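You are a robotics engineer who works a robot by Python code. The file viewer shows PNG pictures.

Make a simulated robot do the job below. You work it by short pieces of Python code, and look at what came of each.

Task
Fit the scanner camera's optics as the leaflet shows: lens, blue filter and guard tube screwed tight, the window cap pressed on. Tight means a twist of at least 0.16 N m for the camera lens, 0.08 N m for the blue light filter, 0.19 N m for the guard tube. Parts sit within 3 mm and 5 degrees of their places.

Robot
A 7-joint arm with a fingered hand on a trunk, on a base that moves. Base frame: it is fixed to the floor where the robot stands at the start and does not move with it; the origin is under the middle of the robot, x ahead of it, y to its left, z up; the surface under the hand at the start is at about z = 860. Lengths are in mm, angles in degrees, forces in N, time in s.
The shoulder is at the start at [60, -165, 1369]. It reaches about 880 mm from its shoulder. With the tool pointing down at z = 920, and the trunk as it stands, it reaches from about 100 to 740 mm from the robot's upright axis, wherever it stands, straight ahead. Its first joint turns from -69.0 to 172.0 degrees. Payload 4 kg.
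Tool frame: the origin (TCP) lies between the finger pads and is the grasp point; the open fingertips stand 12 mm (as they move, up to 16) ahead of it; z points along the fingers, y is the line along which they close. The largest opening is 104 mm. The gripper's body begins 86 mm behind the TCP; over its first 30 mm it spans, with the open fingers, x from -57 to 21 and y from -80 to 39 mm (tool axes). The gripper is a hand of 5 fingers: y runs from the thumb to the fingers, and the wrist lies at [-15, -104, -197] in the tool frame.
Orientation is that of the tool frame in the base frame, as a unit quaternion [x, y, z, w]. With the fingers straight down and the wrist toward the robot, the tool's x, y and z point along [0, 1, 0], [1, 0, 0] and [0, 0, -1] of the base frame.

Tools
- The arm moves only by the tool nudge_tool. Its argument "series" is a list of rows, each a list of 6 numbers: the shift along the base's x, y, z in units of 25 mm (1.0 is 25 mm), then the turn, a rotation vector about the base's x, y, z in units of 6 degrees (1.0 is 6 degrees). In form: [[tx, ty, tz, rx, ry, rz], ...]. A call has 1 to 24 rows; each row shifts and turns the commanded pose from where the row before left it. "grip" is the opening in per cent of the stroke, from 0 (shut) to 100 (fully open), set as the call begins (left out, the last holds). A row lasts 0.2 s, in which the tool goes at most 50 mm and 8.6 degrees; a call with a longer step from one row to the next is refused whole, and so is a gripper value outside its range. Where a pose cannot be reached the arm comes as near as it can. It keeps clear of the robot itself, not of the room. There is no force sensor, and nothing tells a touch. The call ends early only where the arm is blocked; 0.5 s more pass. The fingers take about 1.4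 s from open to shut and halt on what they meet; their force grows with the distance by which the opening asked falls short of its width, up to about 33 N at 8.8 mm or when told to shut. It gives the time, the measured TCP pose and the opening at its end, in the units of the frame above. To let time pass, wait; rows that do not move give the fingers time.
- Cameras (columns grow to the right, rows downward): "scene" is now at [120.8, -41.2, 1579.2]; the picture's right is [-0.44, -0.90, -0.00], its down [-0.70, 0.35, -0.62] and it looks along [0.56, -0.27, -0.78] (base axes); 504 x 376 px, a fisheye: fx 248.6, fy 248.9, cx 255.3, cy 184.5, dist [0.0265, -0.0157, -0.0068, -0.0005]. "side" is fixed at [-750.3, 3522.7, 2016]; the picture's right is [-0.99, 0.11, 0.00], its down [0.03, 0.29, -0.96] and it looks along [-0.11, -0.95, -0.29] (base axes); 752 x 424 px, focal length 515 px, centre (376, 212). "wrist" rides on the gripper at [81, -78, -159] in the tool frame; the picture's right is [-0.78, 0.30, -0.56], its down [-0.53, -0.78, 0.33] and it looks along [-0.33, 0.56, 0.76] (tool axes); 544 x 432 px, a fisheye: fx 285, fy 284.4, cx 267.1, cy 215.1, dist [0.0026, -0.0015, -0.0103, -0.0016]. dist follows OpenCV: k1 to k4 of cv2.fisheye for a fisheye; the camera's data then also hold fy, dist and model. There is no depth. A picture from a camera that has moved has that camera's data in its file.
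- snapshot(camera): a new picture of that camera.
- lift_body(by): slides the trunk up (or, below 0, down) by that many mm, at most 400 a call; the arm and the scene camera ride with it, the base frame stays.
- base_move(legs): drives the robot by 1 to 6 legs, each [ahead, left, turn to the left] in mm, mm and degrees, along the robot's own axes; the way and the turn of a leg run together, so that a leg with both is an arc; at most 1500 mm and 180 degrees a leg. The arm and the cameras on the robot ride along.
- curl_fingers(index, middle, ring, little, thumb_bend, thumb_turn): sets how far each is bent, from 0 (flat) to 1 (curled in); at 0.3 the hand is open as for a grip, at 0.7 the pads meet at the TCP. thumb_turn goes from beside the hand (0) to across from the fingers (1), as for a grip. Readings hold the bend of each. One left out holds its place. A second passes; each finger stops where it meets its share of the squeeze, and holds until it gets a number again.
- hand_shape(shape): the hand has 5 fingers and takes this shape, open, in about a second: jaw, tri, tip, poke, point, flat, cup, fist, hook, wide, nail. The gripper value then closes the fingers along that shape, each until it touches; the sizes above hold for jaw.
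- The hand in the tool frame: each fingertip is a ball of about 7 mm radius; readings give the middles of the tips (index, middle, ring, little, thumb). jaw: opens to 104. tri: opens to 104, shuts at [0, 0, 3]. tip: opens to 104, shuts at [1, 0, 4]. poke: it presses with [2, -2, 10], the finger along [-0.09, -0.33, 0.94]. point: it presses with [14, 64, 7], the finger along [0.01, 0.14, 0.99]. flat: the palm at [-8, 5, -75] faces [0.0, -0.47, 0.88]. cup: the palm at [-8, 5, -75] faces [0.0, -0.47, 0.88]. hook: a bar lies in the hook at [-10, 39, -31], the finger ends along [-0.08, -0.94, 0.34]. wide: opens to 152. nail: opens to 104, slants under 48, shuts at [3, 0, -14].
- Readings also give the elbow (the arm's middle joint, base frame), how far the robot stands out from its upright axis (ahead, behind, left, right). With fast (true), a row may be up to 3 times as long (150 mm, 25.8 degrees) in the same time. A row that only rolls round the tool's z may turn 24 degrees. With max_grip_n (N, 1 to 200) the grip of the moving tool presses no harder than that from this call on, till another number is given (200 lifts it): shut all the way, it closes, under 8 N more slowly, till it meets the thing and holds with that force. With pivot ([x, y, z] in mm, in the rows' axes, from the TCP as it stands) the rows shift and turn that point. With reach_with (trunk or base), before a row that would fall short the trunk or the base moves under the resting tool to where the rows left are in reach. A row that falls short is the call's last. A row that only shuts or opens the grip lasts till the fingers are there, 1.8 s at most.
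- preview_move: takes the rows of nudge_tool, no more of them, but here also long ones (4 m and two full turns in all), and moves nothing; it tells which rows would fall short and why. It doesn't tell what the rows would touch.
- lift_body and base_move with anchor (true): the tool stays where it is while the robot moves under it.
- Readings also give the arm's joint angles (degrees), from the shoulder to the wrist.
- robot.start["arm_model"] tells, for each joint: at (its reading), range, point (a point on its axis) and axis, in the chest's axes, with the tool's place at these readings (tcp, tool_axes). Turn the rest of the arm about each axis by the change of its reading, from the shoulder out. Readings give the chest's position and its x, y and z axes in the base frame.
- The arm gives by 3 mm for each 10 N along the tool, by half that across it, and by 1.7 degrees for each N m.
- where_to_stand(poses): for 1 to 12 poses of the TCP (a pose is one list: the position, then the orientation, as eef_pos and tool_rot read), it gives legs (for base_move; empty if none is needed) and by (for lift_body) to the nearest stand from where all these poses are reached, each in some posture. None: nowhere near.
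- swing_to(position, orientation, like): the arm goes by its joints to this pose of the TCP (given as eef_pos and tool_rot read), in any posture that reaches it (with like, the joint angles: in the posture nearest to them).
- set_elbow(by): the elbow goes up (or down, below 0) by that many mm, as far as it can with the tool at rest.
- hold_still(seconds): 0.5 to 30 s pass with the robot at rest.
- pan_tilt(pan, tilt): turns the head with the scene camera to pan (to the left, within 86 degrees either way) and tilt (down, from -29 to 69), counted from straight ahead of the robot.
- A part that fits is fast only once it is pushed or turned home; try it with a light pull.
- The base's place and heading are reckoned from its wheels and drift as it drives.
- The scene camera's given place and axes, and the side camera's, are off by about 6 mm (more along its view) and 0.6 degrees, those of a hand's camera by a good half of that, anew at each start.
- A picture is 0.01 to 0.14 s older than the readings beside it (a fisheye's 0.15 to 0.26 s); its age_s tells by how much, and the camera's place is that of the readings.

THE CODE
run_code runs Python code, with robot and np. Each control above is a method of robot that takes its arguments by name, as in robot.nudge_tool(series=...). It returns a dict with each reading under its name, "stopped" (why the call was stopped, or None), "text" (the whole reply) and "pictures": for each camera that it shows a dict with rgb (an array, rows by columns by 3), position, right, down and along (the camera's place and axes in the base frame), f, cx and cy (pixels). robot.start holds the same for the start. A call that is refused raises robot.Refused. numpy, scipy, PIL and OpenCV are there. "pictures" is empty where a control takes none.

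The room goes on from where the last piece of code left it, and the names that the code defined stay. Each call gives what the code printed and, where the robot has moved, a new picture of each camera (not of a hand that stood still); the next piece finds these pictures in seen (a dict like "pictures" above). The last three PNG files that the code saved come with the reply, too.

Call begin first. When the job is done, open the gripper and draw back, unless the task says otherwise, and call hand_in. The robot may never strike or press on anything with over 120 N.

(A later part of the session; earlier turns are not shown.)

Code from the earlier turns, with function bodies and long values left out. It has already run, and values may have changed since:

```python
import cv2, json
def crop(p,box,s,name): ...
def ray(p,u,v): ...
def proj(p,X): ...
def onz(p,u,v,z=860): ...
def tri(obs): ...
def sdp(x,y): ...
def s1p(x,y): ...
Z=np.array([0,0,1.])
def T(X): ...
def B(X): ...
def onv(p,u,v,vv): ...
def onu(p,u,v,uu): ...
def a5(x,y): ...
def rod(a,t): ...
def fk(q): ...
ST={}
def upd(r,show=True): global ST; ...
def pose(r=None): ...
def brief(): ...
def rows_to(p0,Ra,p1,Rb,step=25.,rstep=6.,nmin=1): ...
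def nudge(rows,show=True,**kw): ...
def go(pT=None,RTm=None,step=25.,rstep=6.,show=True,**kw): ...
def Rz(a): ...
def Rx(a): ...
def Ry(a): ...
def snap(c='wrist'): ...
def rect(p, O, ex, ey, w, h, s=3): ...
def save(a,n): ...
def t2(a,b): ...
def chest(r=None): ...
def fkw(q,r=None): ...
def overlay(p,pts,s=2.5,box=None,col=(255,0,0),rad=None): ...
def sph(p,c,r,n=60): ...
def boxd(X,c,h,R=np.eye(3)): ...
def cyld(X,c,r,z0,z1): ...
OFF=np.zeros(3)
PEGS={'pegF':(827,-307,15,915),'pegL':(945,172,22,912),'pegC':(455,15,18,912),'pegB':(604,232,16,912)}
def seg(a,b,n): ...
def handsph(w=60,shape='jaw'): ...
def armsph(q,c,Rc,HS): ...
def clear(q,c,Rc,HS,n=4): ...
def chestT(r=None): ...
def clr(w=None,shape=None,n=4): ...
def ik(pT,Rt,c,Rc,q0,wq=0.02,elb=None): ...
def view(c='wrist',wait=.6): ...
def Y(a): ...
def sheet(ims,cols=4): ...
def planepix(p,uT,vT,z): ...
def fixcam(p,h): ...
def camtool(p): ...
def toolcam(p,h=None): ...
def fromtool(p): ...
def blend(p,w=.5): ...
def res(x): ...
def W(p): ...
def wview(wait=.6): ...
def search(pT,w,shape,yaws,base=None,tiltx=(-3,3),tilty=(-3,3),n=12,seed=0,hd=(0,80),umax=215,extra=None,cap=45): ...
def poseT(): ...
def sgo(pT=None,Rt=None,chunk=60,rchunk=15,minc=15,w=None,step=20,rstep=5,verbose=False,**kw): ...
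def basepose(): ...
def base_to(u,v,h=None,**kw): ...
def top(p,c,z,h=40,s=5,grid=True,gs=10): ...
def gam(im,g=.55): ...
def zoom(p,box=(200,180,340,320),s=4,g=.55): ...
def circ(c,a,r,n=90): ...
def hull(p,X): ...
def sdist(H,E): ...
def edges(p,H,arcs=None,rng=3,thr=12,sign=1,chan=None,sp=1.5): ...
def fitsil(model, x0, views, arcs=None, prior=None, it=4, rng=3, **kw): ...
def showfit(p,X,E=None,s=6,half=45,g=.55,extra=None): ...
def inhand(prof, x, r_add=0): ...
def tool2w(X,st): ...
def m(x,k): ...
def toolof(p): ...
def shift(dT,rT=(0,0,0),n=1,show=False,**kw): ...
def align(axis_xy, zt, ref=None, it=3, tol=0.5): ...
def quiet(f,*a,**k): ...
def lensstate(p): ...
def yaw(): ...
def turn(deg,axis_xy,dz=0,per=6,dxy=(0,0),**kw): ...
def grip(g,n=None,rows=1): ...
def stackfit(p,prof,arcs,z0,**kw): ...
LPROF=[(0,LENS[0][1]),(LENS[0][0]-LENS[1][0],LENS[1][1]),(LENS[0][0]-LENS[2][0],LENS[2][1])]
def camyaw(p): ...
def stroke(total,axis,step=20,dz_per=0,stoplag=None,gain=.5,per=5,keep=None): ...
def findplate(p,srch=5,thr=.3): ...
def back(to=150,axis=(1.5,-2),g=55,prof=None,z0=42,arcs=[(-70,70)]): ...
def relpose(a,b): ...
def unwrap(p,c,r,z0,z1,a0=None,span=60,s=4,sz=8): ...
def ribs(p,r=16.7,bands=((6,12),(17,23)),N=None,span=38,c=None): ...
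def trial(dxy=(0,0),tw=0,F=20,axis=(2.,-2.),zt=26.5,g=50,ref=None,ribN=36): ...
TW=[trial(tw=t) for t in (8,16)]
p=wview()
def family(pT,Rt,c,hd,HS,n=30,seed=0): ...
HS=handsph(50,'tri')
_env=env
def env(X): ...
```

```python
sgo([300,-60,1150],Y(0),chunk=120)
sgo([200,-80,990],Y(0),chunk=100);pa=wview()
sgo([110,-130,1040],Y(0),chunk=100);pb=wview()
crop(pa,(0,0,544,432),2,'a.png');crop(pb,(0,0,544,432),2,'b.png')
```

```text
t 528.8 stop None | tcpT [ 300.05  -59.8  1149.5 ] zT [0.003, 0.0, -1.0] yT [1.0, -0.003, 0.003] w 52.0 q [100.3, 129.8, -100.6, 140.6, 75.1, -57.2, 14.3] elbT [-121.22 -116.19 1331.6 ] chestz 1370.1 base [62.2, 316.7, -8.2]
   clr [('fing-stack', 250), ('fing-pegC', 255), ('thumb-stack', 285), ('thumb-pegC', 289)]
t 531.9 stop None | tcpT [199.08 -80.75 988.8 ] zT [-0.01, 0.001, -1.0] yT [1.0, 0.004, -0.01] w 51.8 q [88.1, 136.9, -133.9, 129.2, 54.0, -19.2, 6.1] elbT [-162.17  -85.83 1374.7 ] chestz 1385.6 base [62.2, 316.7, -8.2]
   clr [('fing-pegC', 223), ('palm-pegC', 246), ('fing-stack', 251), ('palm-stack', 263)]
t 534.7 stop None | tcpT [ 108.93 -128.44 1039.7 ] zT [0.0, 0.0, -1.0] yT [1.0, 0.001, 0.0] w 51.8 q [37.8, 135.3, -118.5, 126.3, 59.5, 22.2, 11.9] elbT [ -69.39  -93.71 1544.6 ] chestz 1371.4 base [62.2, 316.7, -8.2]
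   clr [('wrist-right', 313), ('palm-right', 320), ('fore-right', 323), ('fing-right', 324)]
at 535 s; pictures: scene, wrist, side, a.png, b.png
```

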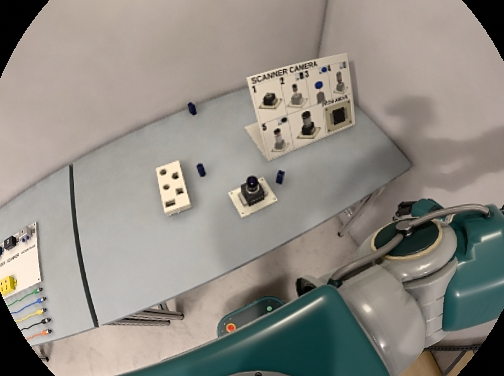

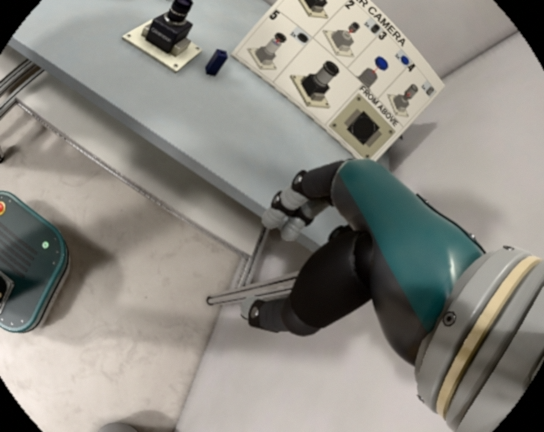

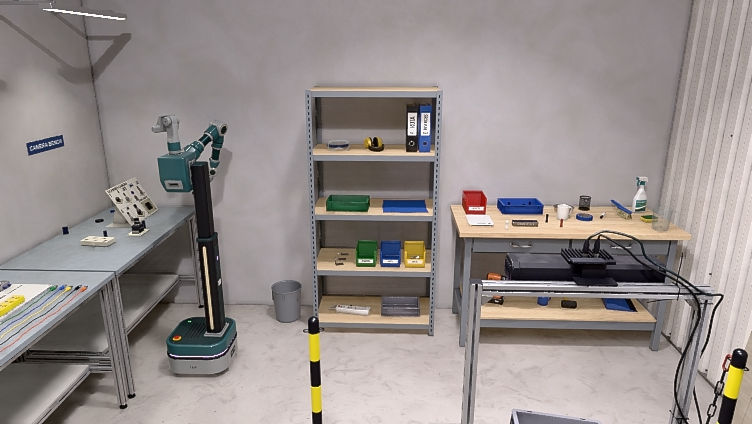

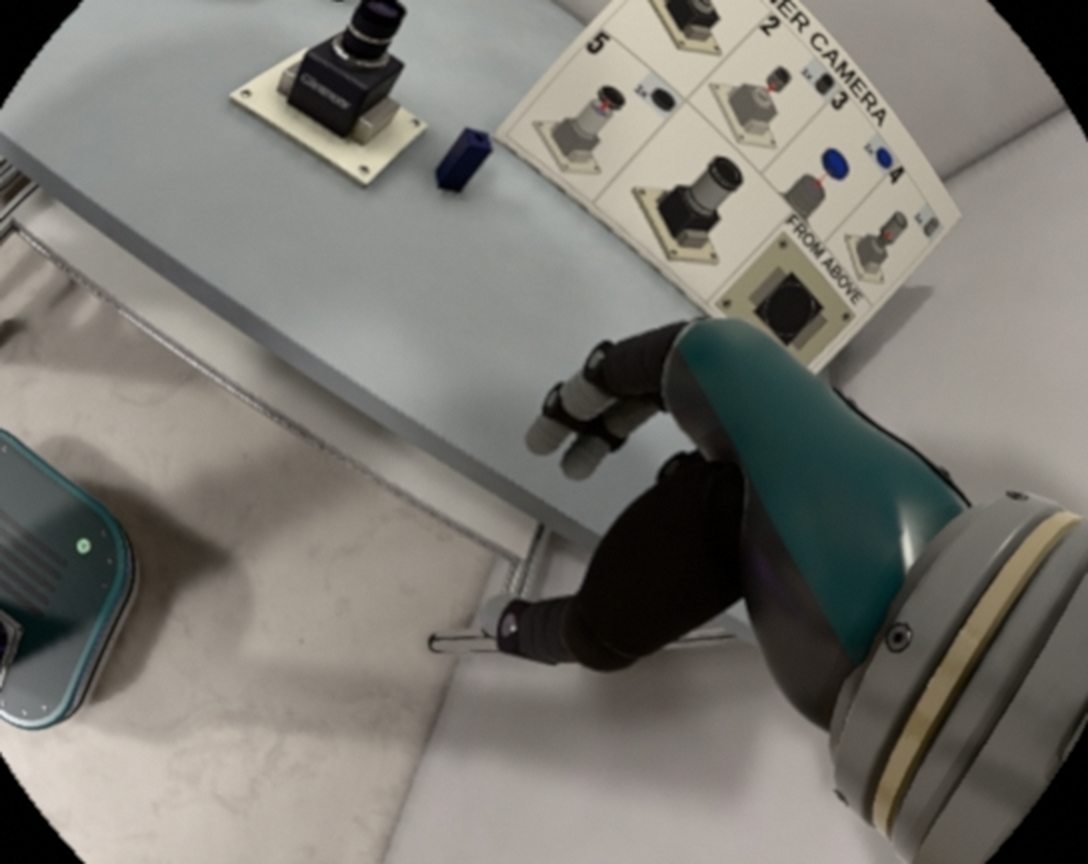

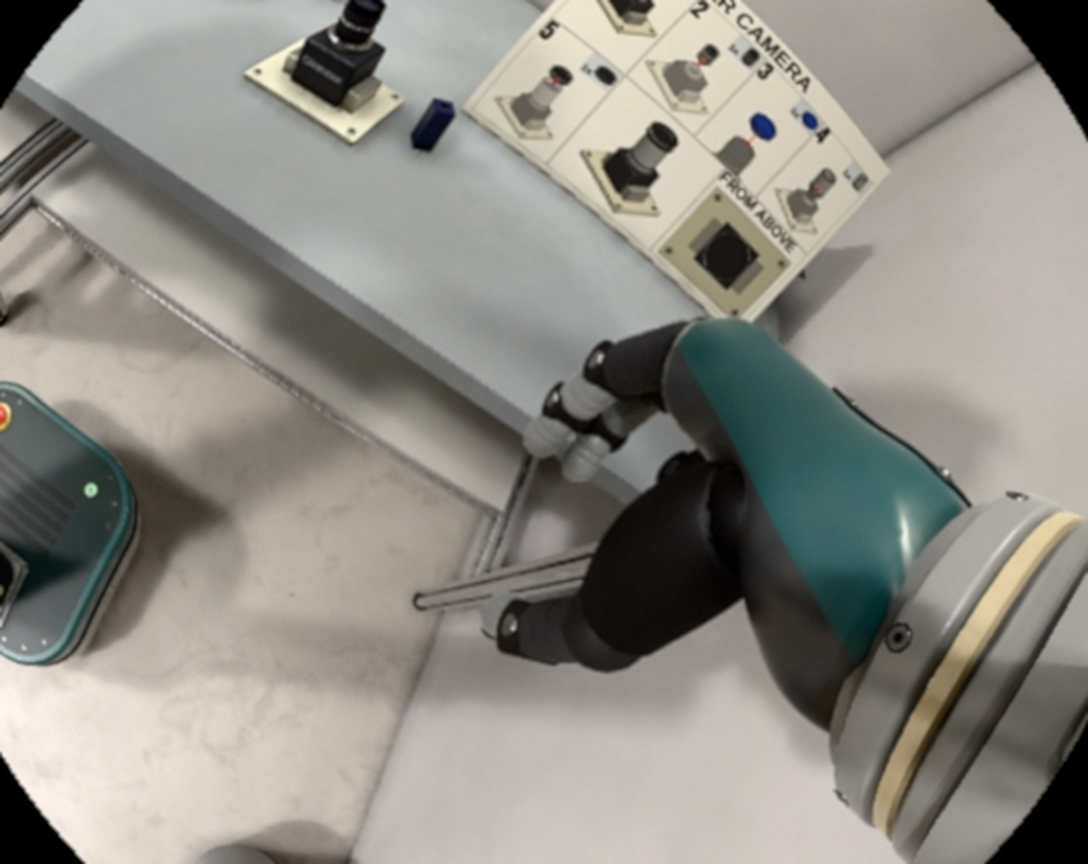

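```python
h2=lambda x,y:(x/2-.25,y/2-.25)
for n,(a,b) in dict(shelfR=((521,560),(501,513)),shelfL=((15,222),(36,199)),foot=((434,643),(419,601)),led=((84,546),(91,490))).items():
    X,e=tri([(pa,*h2(*a)),(pb,*h2(*b))]);print(n,T(X),np.abs(e).max().round(1))
for z in (260,290): print(z,[T(onz(pb,*h2(*q),z))[:2] for q in ((501,513),(300,393),(100,250))],[T(onz(pa,*h2(*q),z))[:2] for q in ((521,560),(300,425))])
print('base outline',[ (T(onz(pb,*h2(*q),260))-[12,322,0])[:2] for q in ((30,388),(110,450),(130,485),(136,520),(125,560),(80,640),(55,660),(25,664))])
print('wall floor',T(onz(pb,*h2(400,720),0)),T(onz(pb,*h2(352,855),0)),T(onz(pa,*h2(420,750),0)),'bin',T(onz(pb,*h2(235,848),290)))
```

```text
shelfR [ 488.26 -445.78  275.5 ] 0.6
shelfL [449.9  626.96 358.49] 0.4
foot [ 333.19 -461.11  -16.24] 0.1
led [139.22 211.23 254.25] 0.2
260 [array([ 498.26, -454.53]), array([488.81,  -5.34]), array([495.96, 487.27])] [array([ 492.77, -451.63]), array([496.34,  14.16])]
290 [array([ 483.13, -441.4 ]), array([473.99,  -6.56]), array([480.91, 470.31])] [array([ 480.04, -436.28]), array([483.5 ,  13.81])]
base outline [array([198.94,  86.75]), array([ 199.32, -103.56]), array([ 171.1 , -165.06]), array([ 129.25, -203.56]), array([  65.29, -219.66]), array([ -84.35, -212.17]), array([-136.4 , -188.32]), array([-173.29, -145.19])]
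wall floor [  63.15 -516.19    0.  ] [-269.24 -522.4     0.  ] [  98.87 -512.12    0.  ] bin [-255.99 -226.85  290.  ]
at 535 s; pictures: none, as the robot has not moved
```

```python
sgo([250,-80,1200],Y(0),chunk=120)
sgo([560,-30,1260],Y(-30),chunk=120)
b=basepose()
rel=Rz(-b[2])@(T(ST['elbow'])-[b[0],b[1],0]);print('elbow at stand',Rz(75)@rel+[190,-110,0])
rel=Rz(-b[2])@(poseT()[0]-[b[0],b[1],0]);print('tcp at stand',Rz(75)@rel+[190,-110,0])
```

```text
HALT time: 537.8
eef_pos: [176.3, -129.7, 1136.2]
tool_rot: [0.76, 0.65, -0.001, -0.001]
gripper_width: 51.8
shape: tri
bend: [0.5, 0.5, 0.95, 0.96, 0.5, 1.0]
fingertips: [[9.4, 33.6, 3.5], [-8.7, 33.3, 3.8], [-25.3, -6.6, -54.2], [-36.5, -7.9, -61.6], [-0.3, -34.4, 2.6]]
joint angles: [19.4, 147.2, -89.9, 138.2, 65.2, 19.2, 26.7]
elbow: [-21.5, -38.7, 1628.6]
out of reach, approached as far as the arm can: row 2 (row 2: joint 2 at its end (1 is at the shoulder); short by 15.0 mm and 0.0 degrees)
joints allow a turn about the tool's z of: [0.0, -230.0]
trunk travel left (down, up): [-865.0, 45.0]
robot x, y, heading: [62.2, 316.7, -8.2]
stands out: [244.0, 240.0, 240.0, 492.0]
chest position: [62.6, 313.8, 1369.7]
chest axes: [[0.9895, -0.1447, 0.0001], [0.1447, 0.9895, 0.0036], [-0.0006, -0.0036, 1.0]]
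head pan, tilt: [-28.1, 60.0]
t 544.0 stop None | tcpT [ 560.44  -30.91 1258.5 ] zT [0.0, 0.0, -1.0] yT [0.866, -0.5, 0.0] w 51.8 q [-24.5, 124.8, 19.3, 107.7, 80.7, -56.9, 73.9] elbT [ 179.55 -113.41 1543.6 ] chestz 1368.5 base [62.2, 316.7, -8.2]
   clr [('fing-gL', 164), ('fing-leaf', 170), ('thumb-leaf', 215), ('thumb-gL', 215)]
elbow at stand [ 655.12  -67.37 1543.6 ]
tcp at stand [ 679.44  321.58 1258.5 ]
at 544 s; pictures: scene, wrist, side
```

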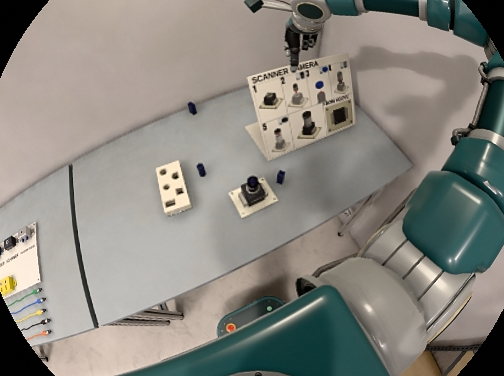

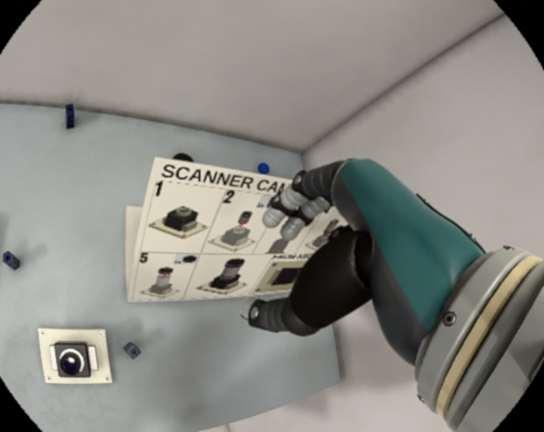

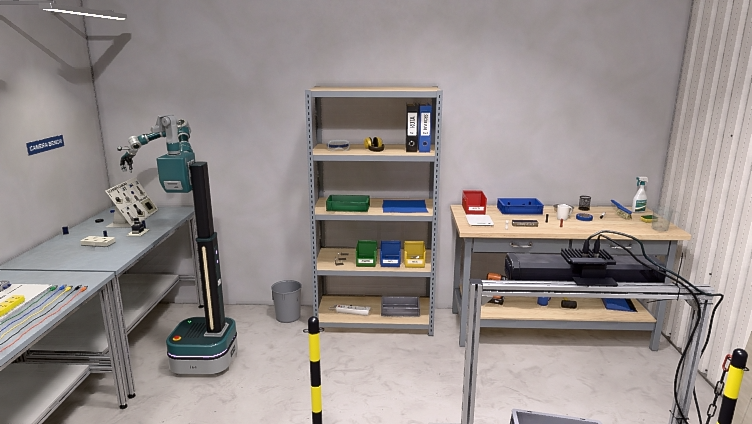

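```python
upd(robot.base_move(legs=[[0,0,float(75-basepose()[2])]]));print(basepose())
base_to(120,-100)
upd(robot.pan_tilt(pan=-80,tilt=45))
```

```text
t 547.6 stop None | tcpT [ 511.13  747.06 1258.9 ] zT [0.001, 0.002, -1.0] yT [0.728, 0.686, 0.002] w 51.8 q [-24.5, 124.8, 19.2, 107.9, 80.4, -56.8, 74.2] elbT [ 480.93  356.63 1542.5 ] chestz 1369.9 base [63.7, 318.3, 64.9]
[ 13.12 324.35  73.9 ]
t 550.8 stop None | tcpT [ 617.87  322.43 1257.7 ] zT [0.001, 0.002, -1.0] yT [0.723, 0.691, 0.002] w 51.8 q [-24.5, 124.8, 19.2, 107.9, 80.4, -56.8, 74.2] elbT [ 590.12  -66.81 1542.9 ] chestz 1369.9 base [103.5, -120.5, 65.3]
   baseT [ 121.08 -102.83   74.3 ]
t 552.4 stop None | tcpT [ 617.94  323.25 1257.6 ] zT [0.003, 0.001, -1.0] yT [0.723, 0.691, 0.003] w 51.8 q [-24.6, 124.9, 19.3, 107.8, 80.5, -56.8, 74.2] elbT [ 588.4   -65.56 1543.4 ] chestz 1369.9 base [103.5, -120.8, 65.3]
at 552 s; pictures: scene, wrist, side
```

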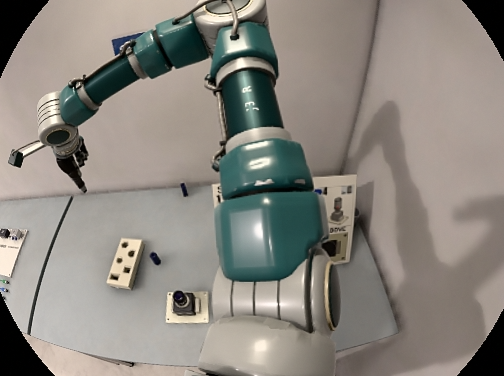

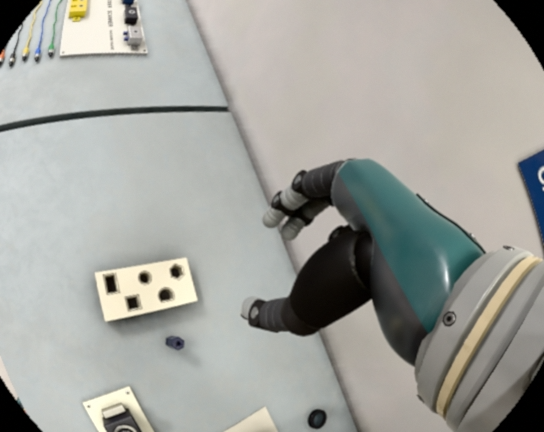

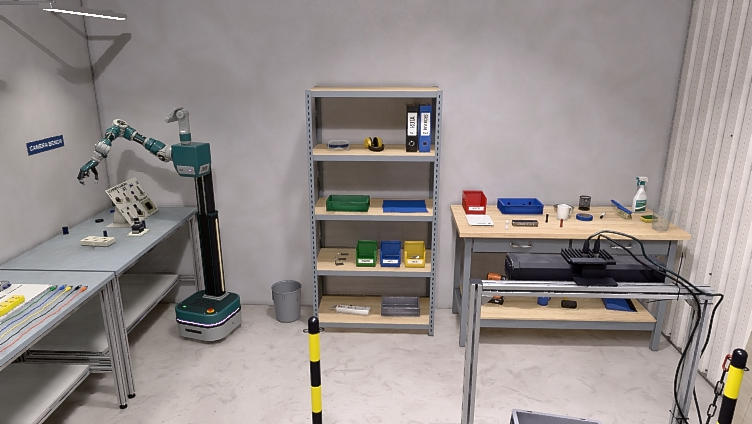

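```python
sgo([720,60,1250],Y(0),chunk=100,rchunk=20)
pa=wview()
def plan_view(p,c,h=(200,300),s=2,z=862,marks=()):
    im=rect(p,[c[0]+h[0],c[1]+h[1],z],[0,-1,0],[-1,0,0],2*h[1],2*h[0],s).copy()
    for m in marks:
        q=onz(p,*proj(p,B(np.array(m,float)+OFF)),z);q=T(q)
        cv2.drawMarker(im,(int((c[1]+h[1]-q[1])*s),int((c[0]+h[0]-q[0])*s)),(255,0,0),cv2.MARKER_CROSS,10,1)
    return im
MK=[(757,13,863),(755,-409,863),(871,-112,868),(895,-344,868),(827,-307,912),(728,-464,925),(715,15,1120),(715,-409,1120),(983,100,860),(983,-300,860),(983,400,860),(983,-507,860),(503,186,870),(420,186,870),(503,73,870),(420,73,870)]
save(plan_view(pa,(700,100),(320,400),1.7,marks=MK),'a.png')
```

```text
t 558.4 stop None | tcpT [ 720.21   63.04 1250.4 ] zT [0.007, 0.002, -1.0] yT [1.0, 0.007, 0.007] w 51.8 q [33.2, 126.2, -41.5, 123.3, 74.6, -70.6, 94.2] elbT [ 544.82 -255.11 1536.2 ] chestz 1369.9 base [103.5, -120.7, 65.3]
   clr [('thumb-leaf', 127), ('fing-leaf', 128), ('thumb-gL', 143), ('fing-gL', 144)]
at 559 s; pictures: scene, wrist, side, a.png
```

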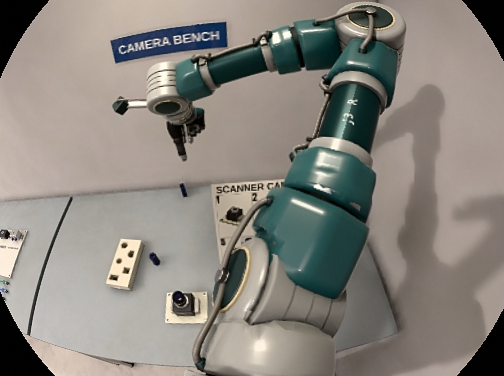

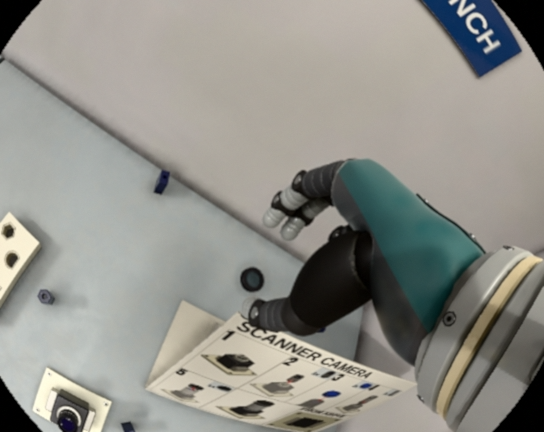

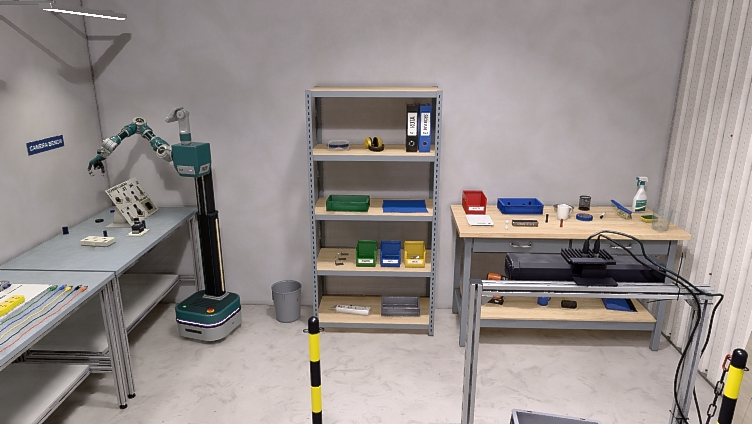

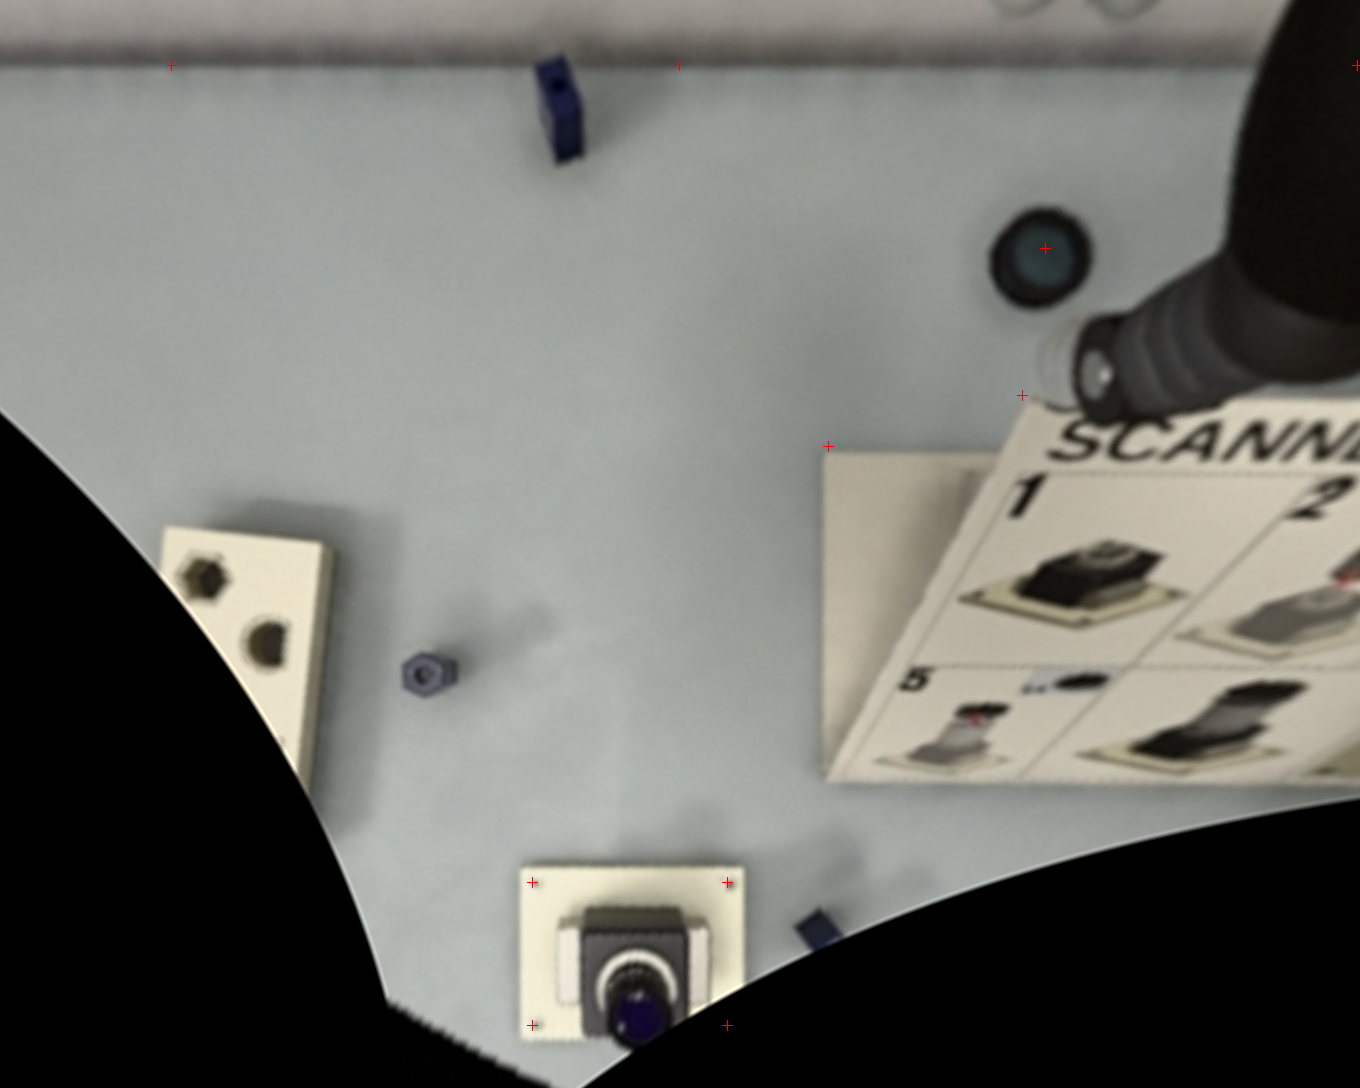

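```python
base_to(188,-110)
sgo([830,-100,1230],Y(-35),chunk=70,rchunk=12,verbose=True,minc=25)
sgo([880,-335,1200],Y(-62),chunk=60,rchunk=10,verbose=True,minc=25)
```

```text
t 560.6 stop None | tcpT [ 788.48   57.05 1249.6 ] zT [0.001, 0.004, -1.0] yT [1.0, -0.003, 0.001] w 51.8 q [33.1, 126.1, -41.3, 123.1, 74.9, -70.9, 94.4] elbT [ 612.3  -257.99 1534.6 ] chestz 1370.4 base [170.4, -138.4, 65.4]
   baseT [ 189.95 -110.04   74.4 ]
   [ 802.2     2.42 1244.9 ] [35.7, 130.7, -48.5, 122.8, 76.2, -71.5, 99.8] [('fing-back', 119), ('palm-back', 121)]
   [ 816.18  -47.51 1237.8 ] [37.0, 133.9, -55.0, 121.5, 76.8, -72.2, 105.7] [('fing-back', 107), ('palm-back', 108)]
   [ 830.4   -98.92 1228.7 ] [37.8, 136.1, -61.5, 118.8, 77.4, -72.4, 110.1] [('fing-back', 96), ('palm-back', 97)]
t 563.7 stop None | tcpT [ 830.4   -98.92 1228.7 ] zT [0.006, -0.006, -1.0] yT [0.823, -0.568, 0.008] w 51.8 q [37.8, 136.1, -61.5, 118.8, 77.4, -72.4, 110.1] elbT [ 568.88 -292.61 1559.9 ] chestz 1369.2 base [170.7, -138.6, 65.4]
   clr [('fing-back', 96), ('palm-back', 97), ('thumb-leaf', 127), ('thumb-gL', 127)]
   [ 838.84 -147.09 1221.1 ] [39.9, 138.8, -68.4, 116.5, 77.6, -69.7, 109.6] [('fing-back', 90), ('palm-back', 91)]
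   [ 849.92 -191.5  1217.2 ] [41.1, 140.3, -73.9, 112.7, 77.9, -67.9, 108.7] [('fing-back', 82), ('palm-back', 82)]
   [ 861.52 -241.7  1211.7 ] [43.2, 141.6, -79.9, 107.8, 78.9, -65.4, 106.6] [('palm-back', 73), ('fing-back', 73)]
   [ 866.26 -287.63 1206.3 ] [44.3, 142.0, -84.8, 103.5, 79.4, -64.1, 106.0] [('cam-back', 71), ('palm-back', 71)]
   [ 884.18 -332.98 1200.2 ] [46.0, 140.3, -89.0, 95.0, 82.0, -63.3, 102.8] [('cam-back', 42), ('palm-back', 56)]
t 569.9 stop None | tcpT [ 884.18 -332.98 1200.2 ] zT [0.0, 0.0, -1.0] yT [0.471, -0.882, 0.0] w 51.8 q [46.0, 140.3, -89.0, 95.0, 82.0, -63.3, 102.8] elbT [ 542.25 -332.87 1544.6 ] chestz 1370.7 base [170.7, -138.6, 65.4]
   clr [('cam-back', 42), ('palm-back', 56), ('fing-back', 57), ('fing-right', 101)]
at 570 s; pictures: scene, wrist, side
```

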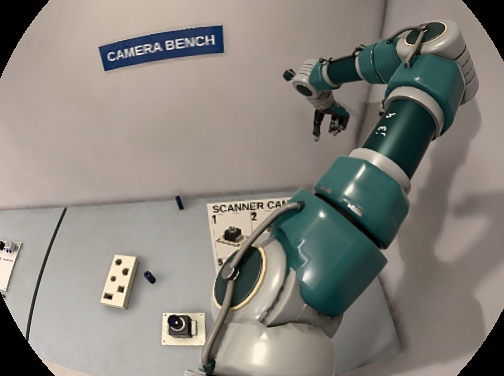

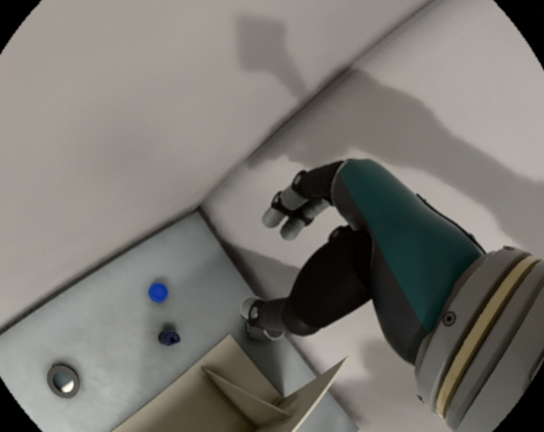

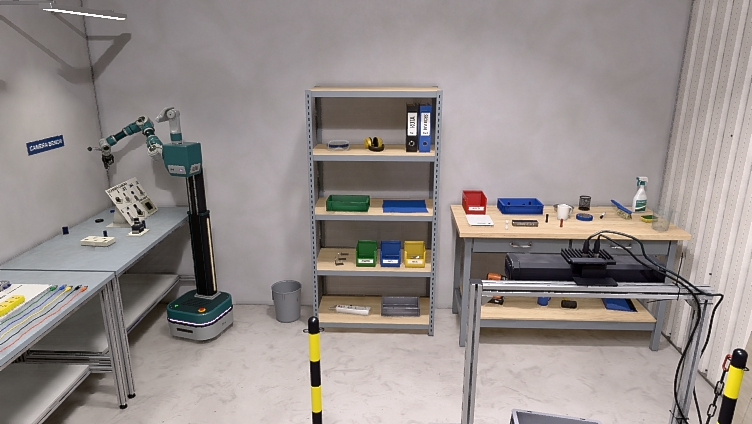

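```python
FV=[wview()]
upd(robot.set_elbow(by=40));print(clr())
sgo([888,-340,1080],Y(-62),chunk=40,verbose=True,minc=25)
FV.append(wview())
save(plan_view(FV[1],(850,-330),(160,220),3,marks=MK),'a.png')
```

```text
t 571.4 stop None | tcpT [ 883.24 -333.44 1200.5 ] zT [-0.001, -0.003, -1.0] yT [0.471, -0.882, 0.002] w 51.8 q [32.3, 140.2, -90.6, 94.9, 91.3, -52.1, 103.6] elbT [ 553.05 -283.47 1578.2 ] chestz 1368.5 base [170.7, -138.5, 65.4]
[('cam-back', 42), ('palm-back', 57), ('fing-back', 58), ('fing-right', 100)]
   [ 885.63 -335.79 1171.2 ] [32.8, 137.3, -93.5, 94.9, 88.4, -49.6, 107.3] [('cam-back', 40), ('palm-back', 54)]
   [ 884.26 -337.32 1140.2 ] [33.4, 134.1, -96.6, 94.4, 85.6, -47.0, 111.1] [('cam-back', 41), ('palm-back', 56)]
   [ 886.81 -336.82 1107.1 ] [33.9, 130.1, -99.5, 93.1, 82.8, -44.8, 115.2] [('cam-back', 39), ('palm-back', 53)]
   [ 886.49 -339.91 1082.  ] [34.6, 126.9, -102.7, 91.8, 80.5, -42.4, 118.5] [('cam-back', 39), ('palm-back', 54)]
t 575.2 stop None | tcpT [ 886.49 -339.91 1082.  ] zT [-0.003, 0.001, -1.0] yT [0.471, -0.882, -0.002] w 51.8 q [34.6, 126.9, -102.7, 91.8, 80.5, -42.4, 118.5] elbT [ 608.14 -279.71 1520.2 ] chestz 1370.4 base [170.7, -138.6, 65.4]
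   clr [('cam-back', 39), ('palm-back', 54), ('fing-back', 55), ('fing-right', 94)]
at 576 s; pictures: scene, wrist, side, a.png
```

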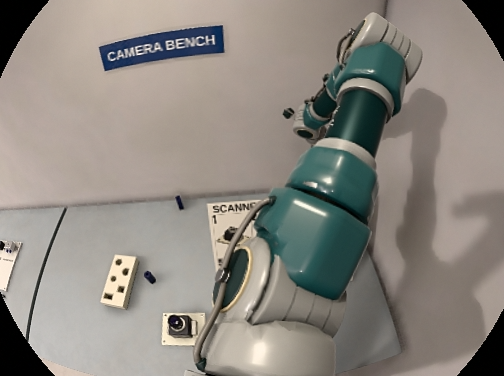

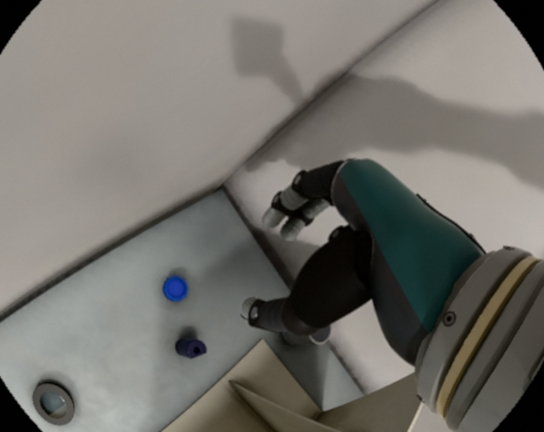

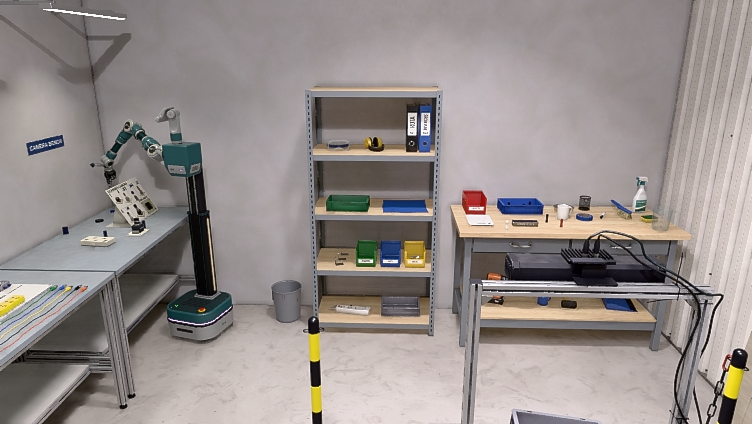

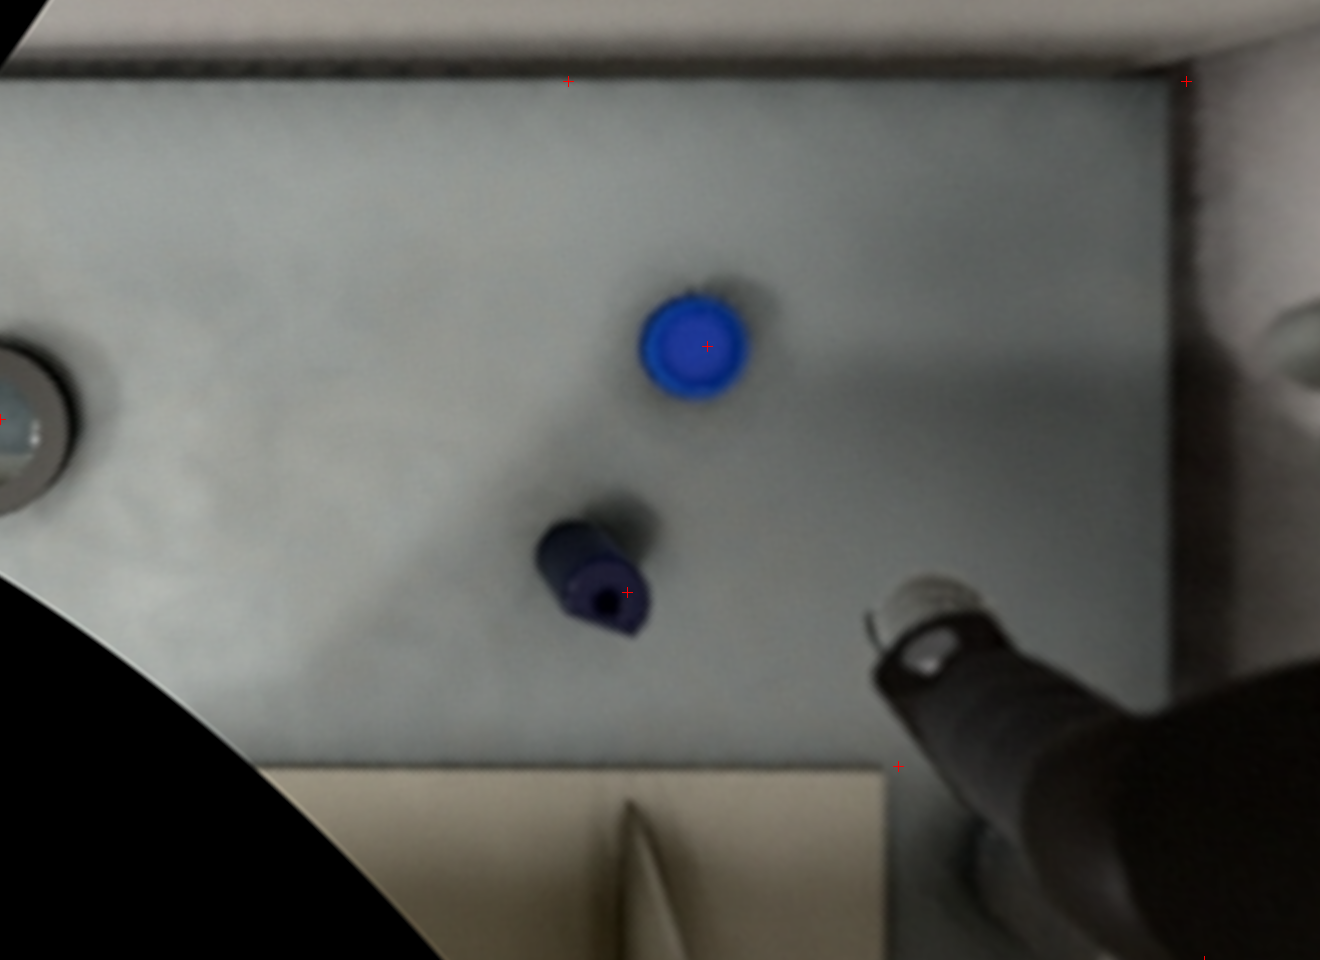

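```python
OFF=np.array([0,4.5,0]);PEGS['pegF']=(826,-305,14,912)
sgo([892,-340,1000],Y(-64),chunk=40,verbose=True,minc=20)
upd(robot.set_elbow(by=30));print(clr(n=6))
FV.append(wview())
sgo([894,-340,965],Y(-64),chunk=40,verbose=True,minc=20)
FV.append(wview())
c,Rc=chestT();q=np.array(ST['joint angles']);c=c+poseT()[0]-(c+Rc@fk(q)[0])
print('at grasp',clear(q,c-[0,0,poseT()[0][2]-871],Rc,handsph(50,'tri'),8))
save(sheet([top(p,(895,-340),868,30,7) for p in FV[1:]],3),'a.png')
```

```text
[ 889.36 -342.08 1054.4 ] [35.2, 123.0, -105.4, 89.7, 78.8, -41.0, 122.6] [('cam-back', 35), ('palm-back', 52)]
   [ 890.62 -339.76 1027.2 ] [35.8, 119.0, -108.0, 87.4, 77.3, -39.3, 125.7] [('cam-back', 34), ('palm-back', 50)]
   [ 891.04 -338.58 1000.  ] [36.3, 114.5, -110.6, 84.3, 77.8, -38.5, 128.2] [('cam-back', 30), ('palm-back', 50)]
t 578.5 stop None | tcpT [ 891.04 -338.58 1000.  ] zT [-0.007, -0.004, -1.0] yT [0.435, -0.9, 0.001] w 51.8 q [36.3, 114.5, -110.6, 84.3, 77.8, -38.5, 128.2] elbT [ 648.23 -257.26 1466.3 ] chestz 1369.7 base [170.7, -138.5, 65.4]
   clr [('cam-back', 30), ('palm-back', 50), ('fing-back', 52), ('wrist-leaf', 83)]
t 579.3 stop None | tcpT [ 892.09 -336.89  999.8 ] zT [-0.007, -0.004, -1.0] yT [0.435, -0.9, 0.001] w 51.8 q [25.0, 113.0, -105.7, 84.3, 81.9, -33.6, 129.7] elbT [ 658.56 -233.05 1473.2 ] chestz 1369.9 base [170.7, -138.5, 65.4]
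[('cam-back', 29), ('palm-back', 49), ('fing-back', 51), ('wrist-leaf', 84), ('thumb-pegF', 84), ('fore-leaf', 93)]
   [ 895.59 -341.1   966.2 ] [25.2, 107.4, -109.6, 79.8, 81.6, -29.8, 132.9] [('cam-back', 26), ('palm-back', 46)]
t 581.3 stop None | tcpT [ 895.59 -341.1   966.2 ] zT [0.001, 0.004, -1.0] yT [0.435, -0.9, -0.004] w 51.8 q [25.2, 107.4, -109.6, 79.8, 81.6, -29.8, 132.9] elbT [ 671.31 -222.73 1443.5 ] chestz 1369.9 base [170.7, -138.6, 65.4]
   clr [('cam-back', 26), ('palm-back', 46), ('fing-back', 48), ('thumb-pegF', 57)]
at grasp [('thumb-pegF', 19), ('cam-back', 26), ('fore-leaf', 36), ('flange-pegF', 42), ('palm-back', 46), ('fing-back', 48), ('fore-gR', 55), ('fing-pegF', 66)]
at 582 s; pictures: scene, wrist, side, a.png
```

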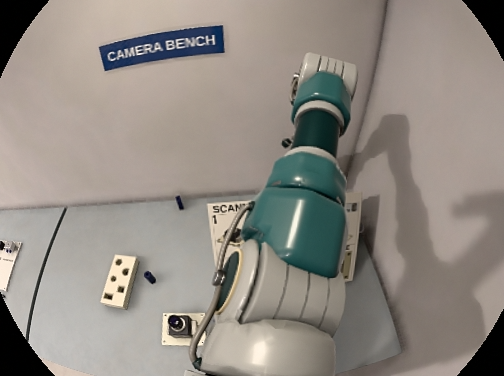

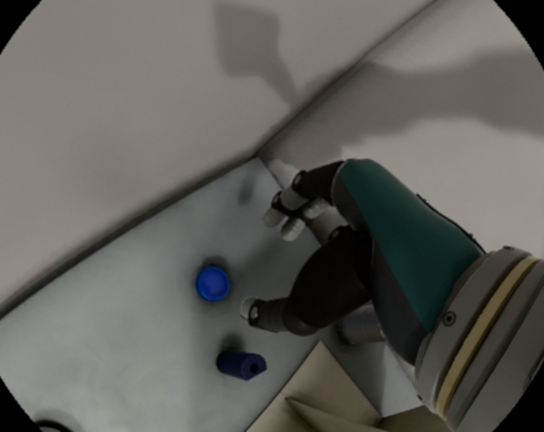

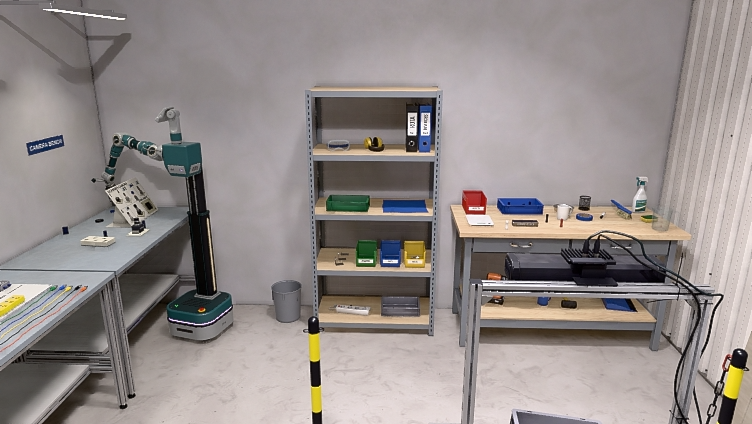

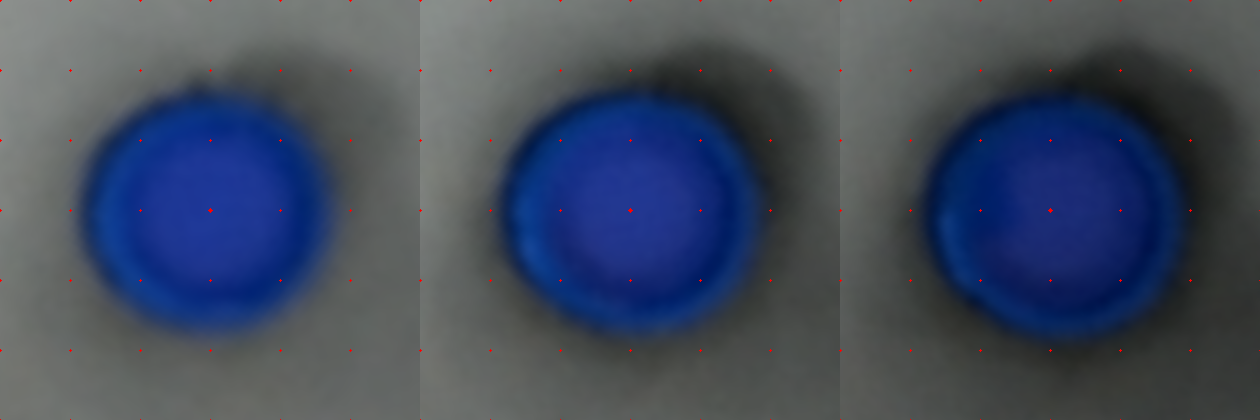

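```python
upd(robot.lift_body(by=-35));FV.append(wview())
upd(robot.lift_body(by=-32));FV.append(wview());print(clr())
BL=[.5,.5,-1]
def m(x,k):
    c=x[:2]+x[5+2*k:7+2*k]
    return B(np.vstack([circ([*c,x[2]],Z,x[3]),circ([*c,x[4]],Z,x[3])]))
vs=FV[1:]
x,Es=fitsil(m,[894.5,-340,871,16.5,864]+[0,0]*len(vs),vs,prior=[5,5,5,3,5]+[.25,.25]*len(vs),chan=BL,thr=5)
save(sheet([showfit(p,m(x,k),E,6,36) for k,(p,E) in enumerate(zip(vs,Es))],3),'a.png')
```

```text
t 583.0 stop None | tcpT [ 893.67 -342.42  929.8 ] zT [0.003, 0.005, -1.0] yT [0.435, -0.9, -0.003] w 51.8 q [23.3, 107.2, -108.6, 79.9, 82.0, -29.1, 133.2] elbT [ 670.69 -220.09 1406.8 ] chestz 1335.4 base [170.7, -138.6, 65.4]
t 584.7 stop None | tcpT [ 894.55 -341.57  898.6 ] zT [0.003, 0.005, -1.0] yT [0.435, -0.9, -0.003] w 51.8 q [23.8, 107.1, -109.0, 79.7, 82.0, -29.2, 133.0] elbT [ 674.98 -221.64 1375.7 ] chestz 1305.0 base [170.7, -138.6, 65.4]
[('cam-back', 27), ('thumb-pegF', 29), ('palm-back', 47), ('fore-leaf', 48)]
fit [ 895.13 -337.52  878.37   16.26  870.68   -0.04   -0.12    0.21   -0.03    0.04   -0.26   -0.14    0.68   -0.      2.01] n [53, 65, 73, 80, 89] med|r| 0.2
at 585 s; pictures: scene, wrist, side, a.png
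```

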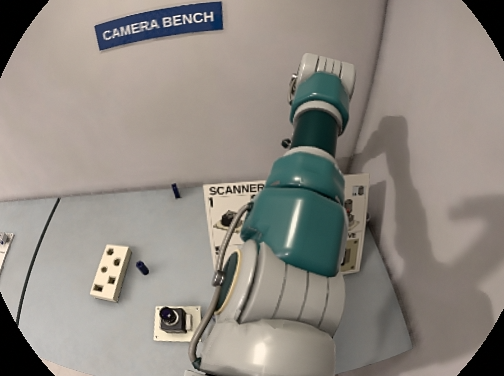

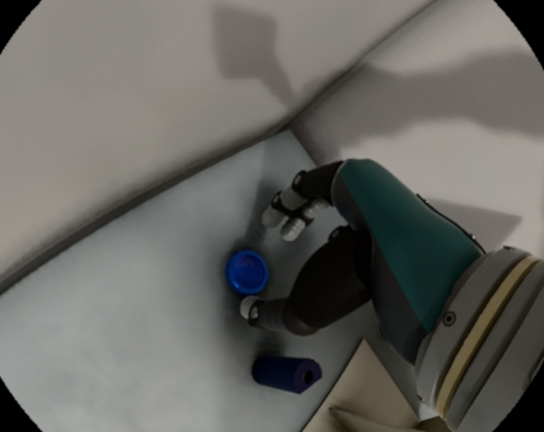

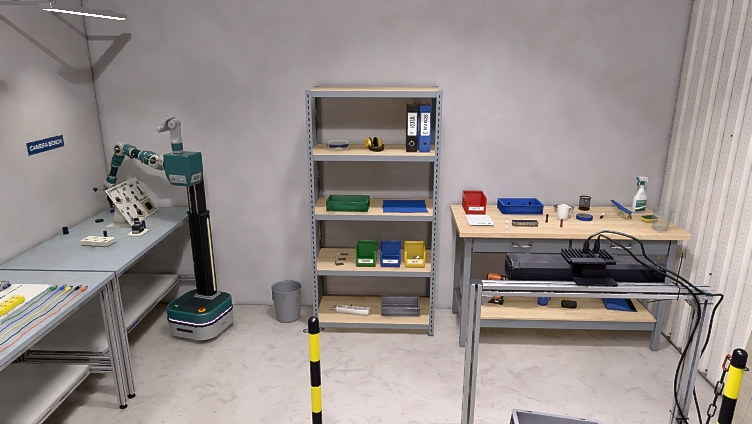

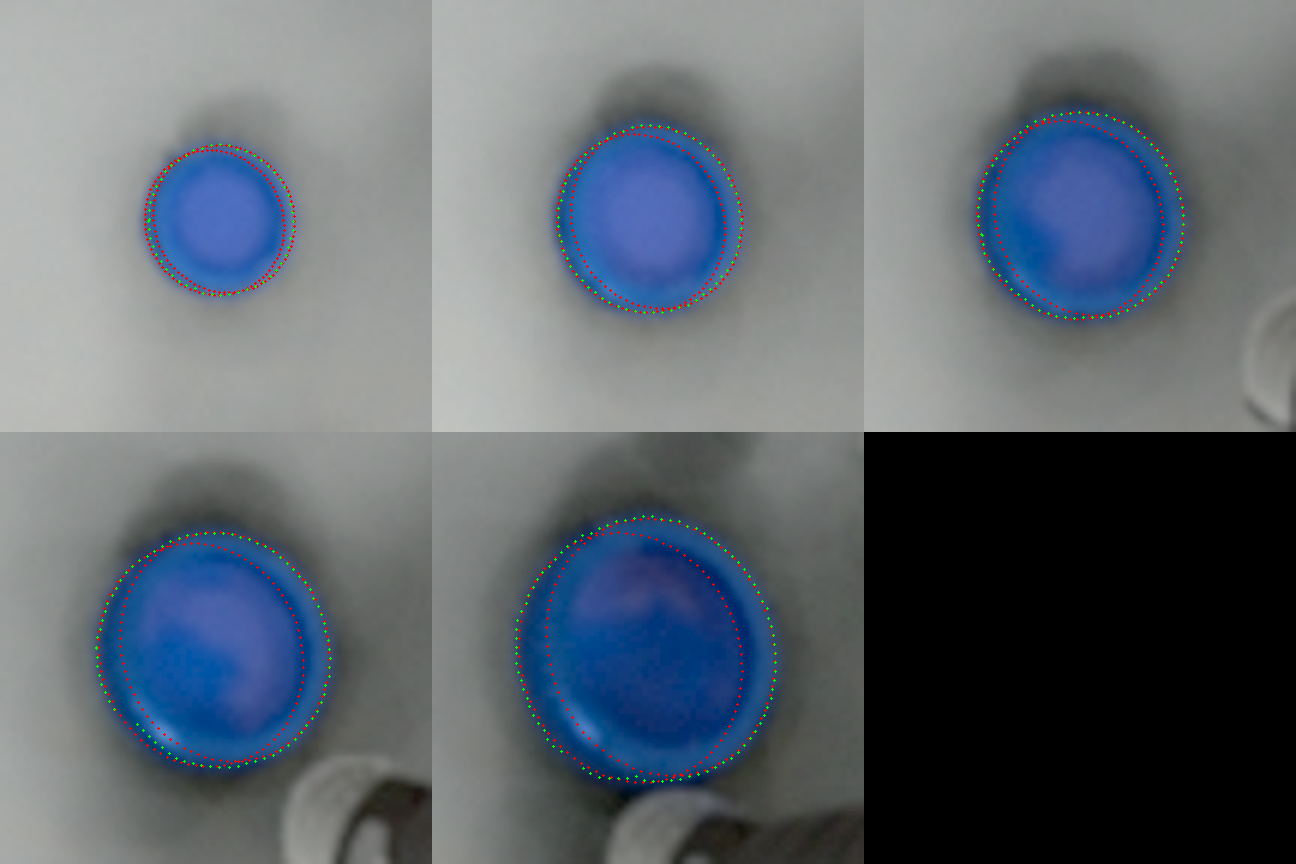

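```python
def filtfit(p,x0,zt=871.,h=7.7,r=16.6,arcs=None):
    mm=lambda x,k:B(np.vstack([circ([x[0],x[1],zt+x[2]],Z,r),circ([x[0],x[1],zt+x[2]-h],Z,r)]))
    x,E=quiet(fitsil,mm,[x0[0],x0[1],0],[p],arcs=arcs,prior=[9,9,.01],chan=BL,thr=5,rng=5);tp,tR=toolof(p)
    print('  filter',x[:2],'in tool',tR.T@(np.array([x[0],x[1],zt])-tp),'n',len(E[0]),'tcp',tp)
    return x,showfit(p,mm(x,0),E[0],5,40)
for p in FV[1:]: x,_=filtfit(p,(895,-340))
ims=[]
tp,tR=toolof(FV[-1]);d=np.r_[x[:2],0]-(tp+tR@[0,-1.5,0]);d[2]=0;shift(d)
upd(robot.lift_body(by=-18),False)
p=wview();x,im=filtfit(p,x);ims.append(im)
for i in range(4):
    shift([0,0,-2]);p=wview(.5);x,im=filtfit(p,x);ims.append(im);print(poseT()[0],np.array(ST['fingertips'])[[0,1,4]].ravel())
save(sheet(ims,3),'a.png');print(clr())
```

```text
filter [ 894.45 -340.09] in tool [  7.57   3.95 211.37] n 53 tcp [ 886.47 -340.08 1082.39]
  filter [ 894.46 -340.55] in tool [  1.69   4.21 128.39] n 65 tcp [ 892.02 -336.94  999.4 ]
  filter [ 894.06 -340.98] in tool [-0.24 -1.63 94.09] n 72 tcp [ 894.88 -342.71  965.09]
  filter [ 893.64 -340.58] in tool [ 0.05 -1.48 58.68] n 79 tcp [ 894.14 -342.16  929.68]
  filter [ 893.63 -340.16] in tool [-0.41 -1.28 27.17] n 77 tcp [ 894.52 -341.25  898.17]
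  filter [ 894.09 -338.79] in tool [ 1.06 -1.77  9.93] n 94 tcp [ 893.89 -340.89  880.92]
  filter [ 893.79 -339.52] in tool [ 2.01 -2.35  7.44] n 96 tcp [ 892.99 -342.55  878.43]
[ 893.31 -342.07  878.6 ] [  9.4  33.6   3.5  -8.7  33.3   3.8  -0.3 -34.4   2.6]
  filter [ 894.39 -339.62] in tool [ 1.67 -2.8   5.77] n 94 tcp [ 894.1  -342.89  876.75]
[ 894.86 -342.93  877.2 ] [  9.4  33.6   3.5  -8.7  33.3   3.8  -0.3 -34.4   2.6]
  filter [ 893.65 -340.75] in tool [ 1.59 -2.48  4.19] n 73 tcp [ 893.29 -343.69  875.17]
[ 893.6  -344.55  875.4 ] [  9.4  33.6   3.5  -8.7  33.3   3.8  -0.3 -34.4   2.6]
  filter [ 894.07 -339.68] in tool [ 1.44 -1.16  1.02] n 98 tcp [ 893.28 -341.36  872.01]
[ 893.57 -341.82  871.9 ] [  9.4  33.6   3.5  -8.7  33.3   3.8  -0.3 -34.4   2.6]
[('thumb-pegF', 17), ('cam-back', 28), ('fore-leaf', 37), ('flange-pegF', 43)]
at 591 s; pictures: scene, wrist, side, a.png
```

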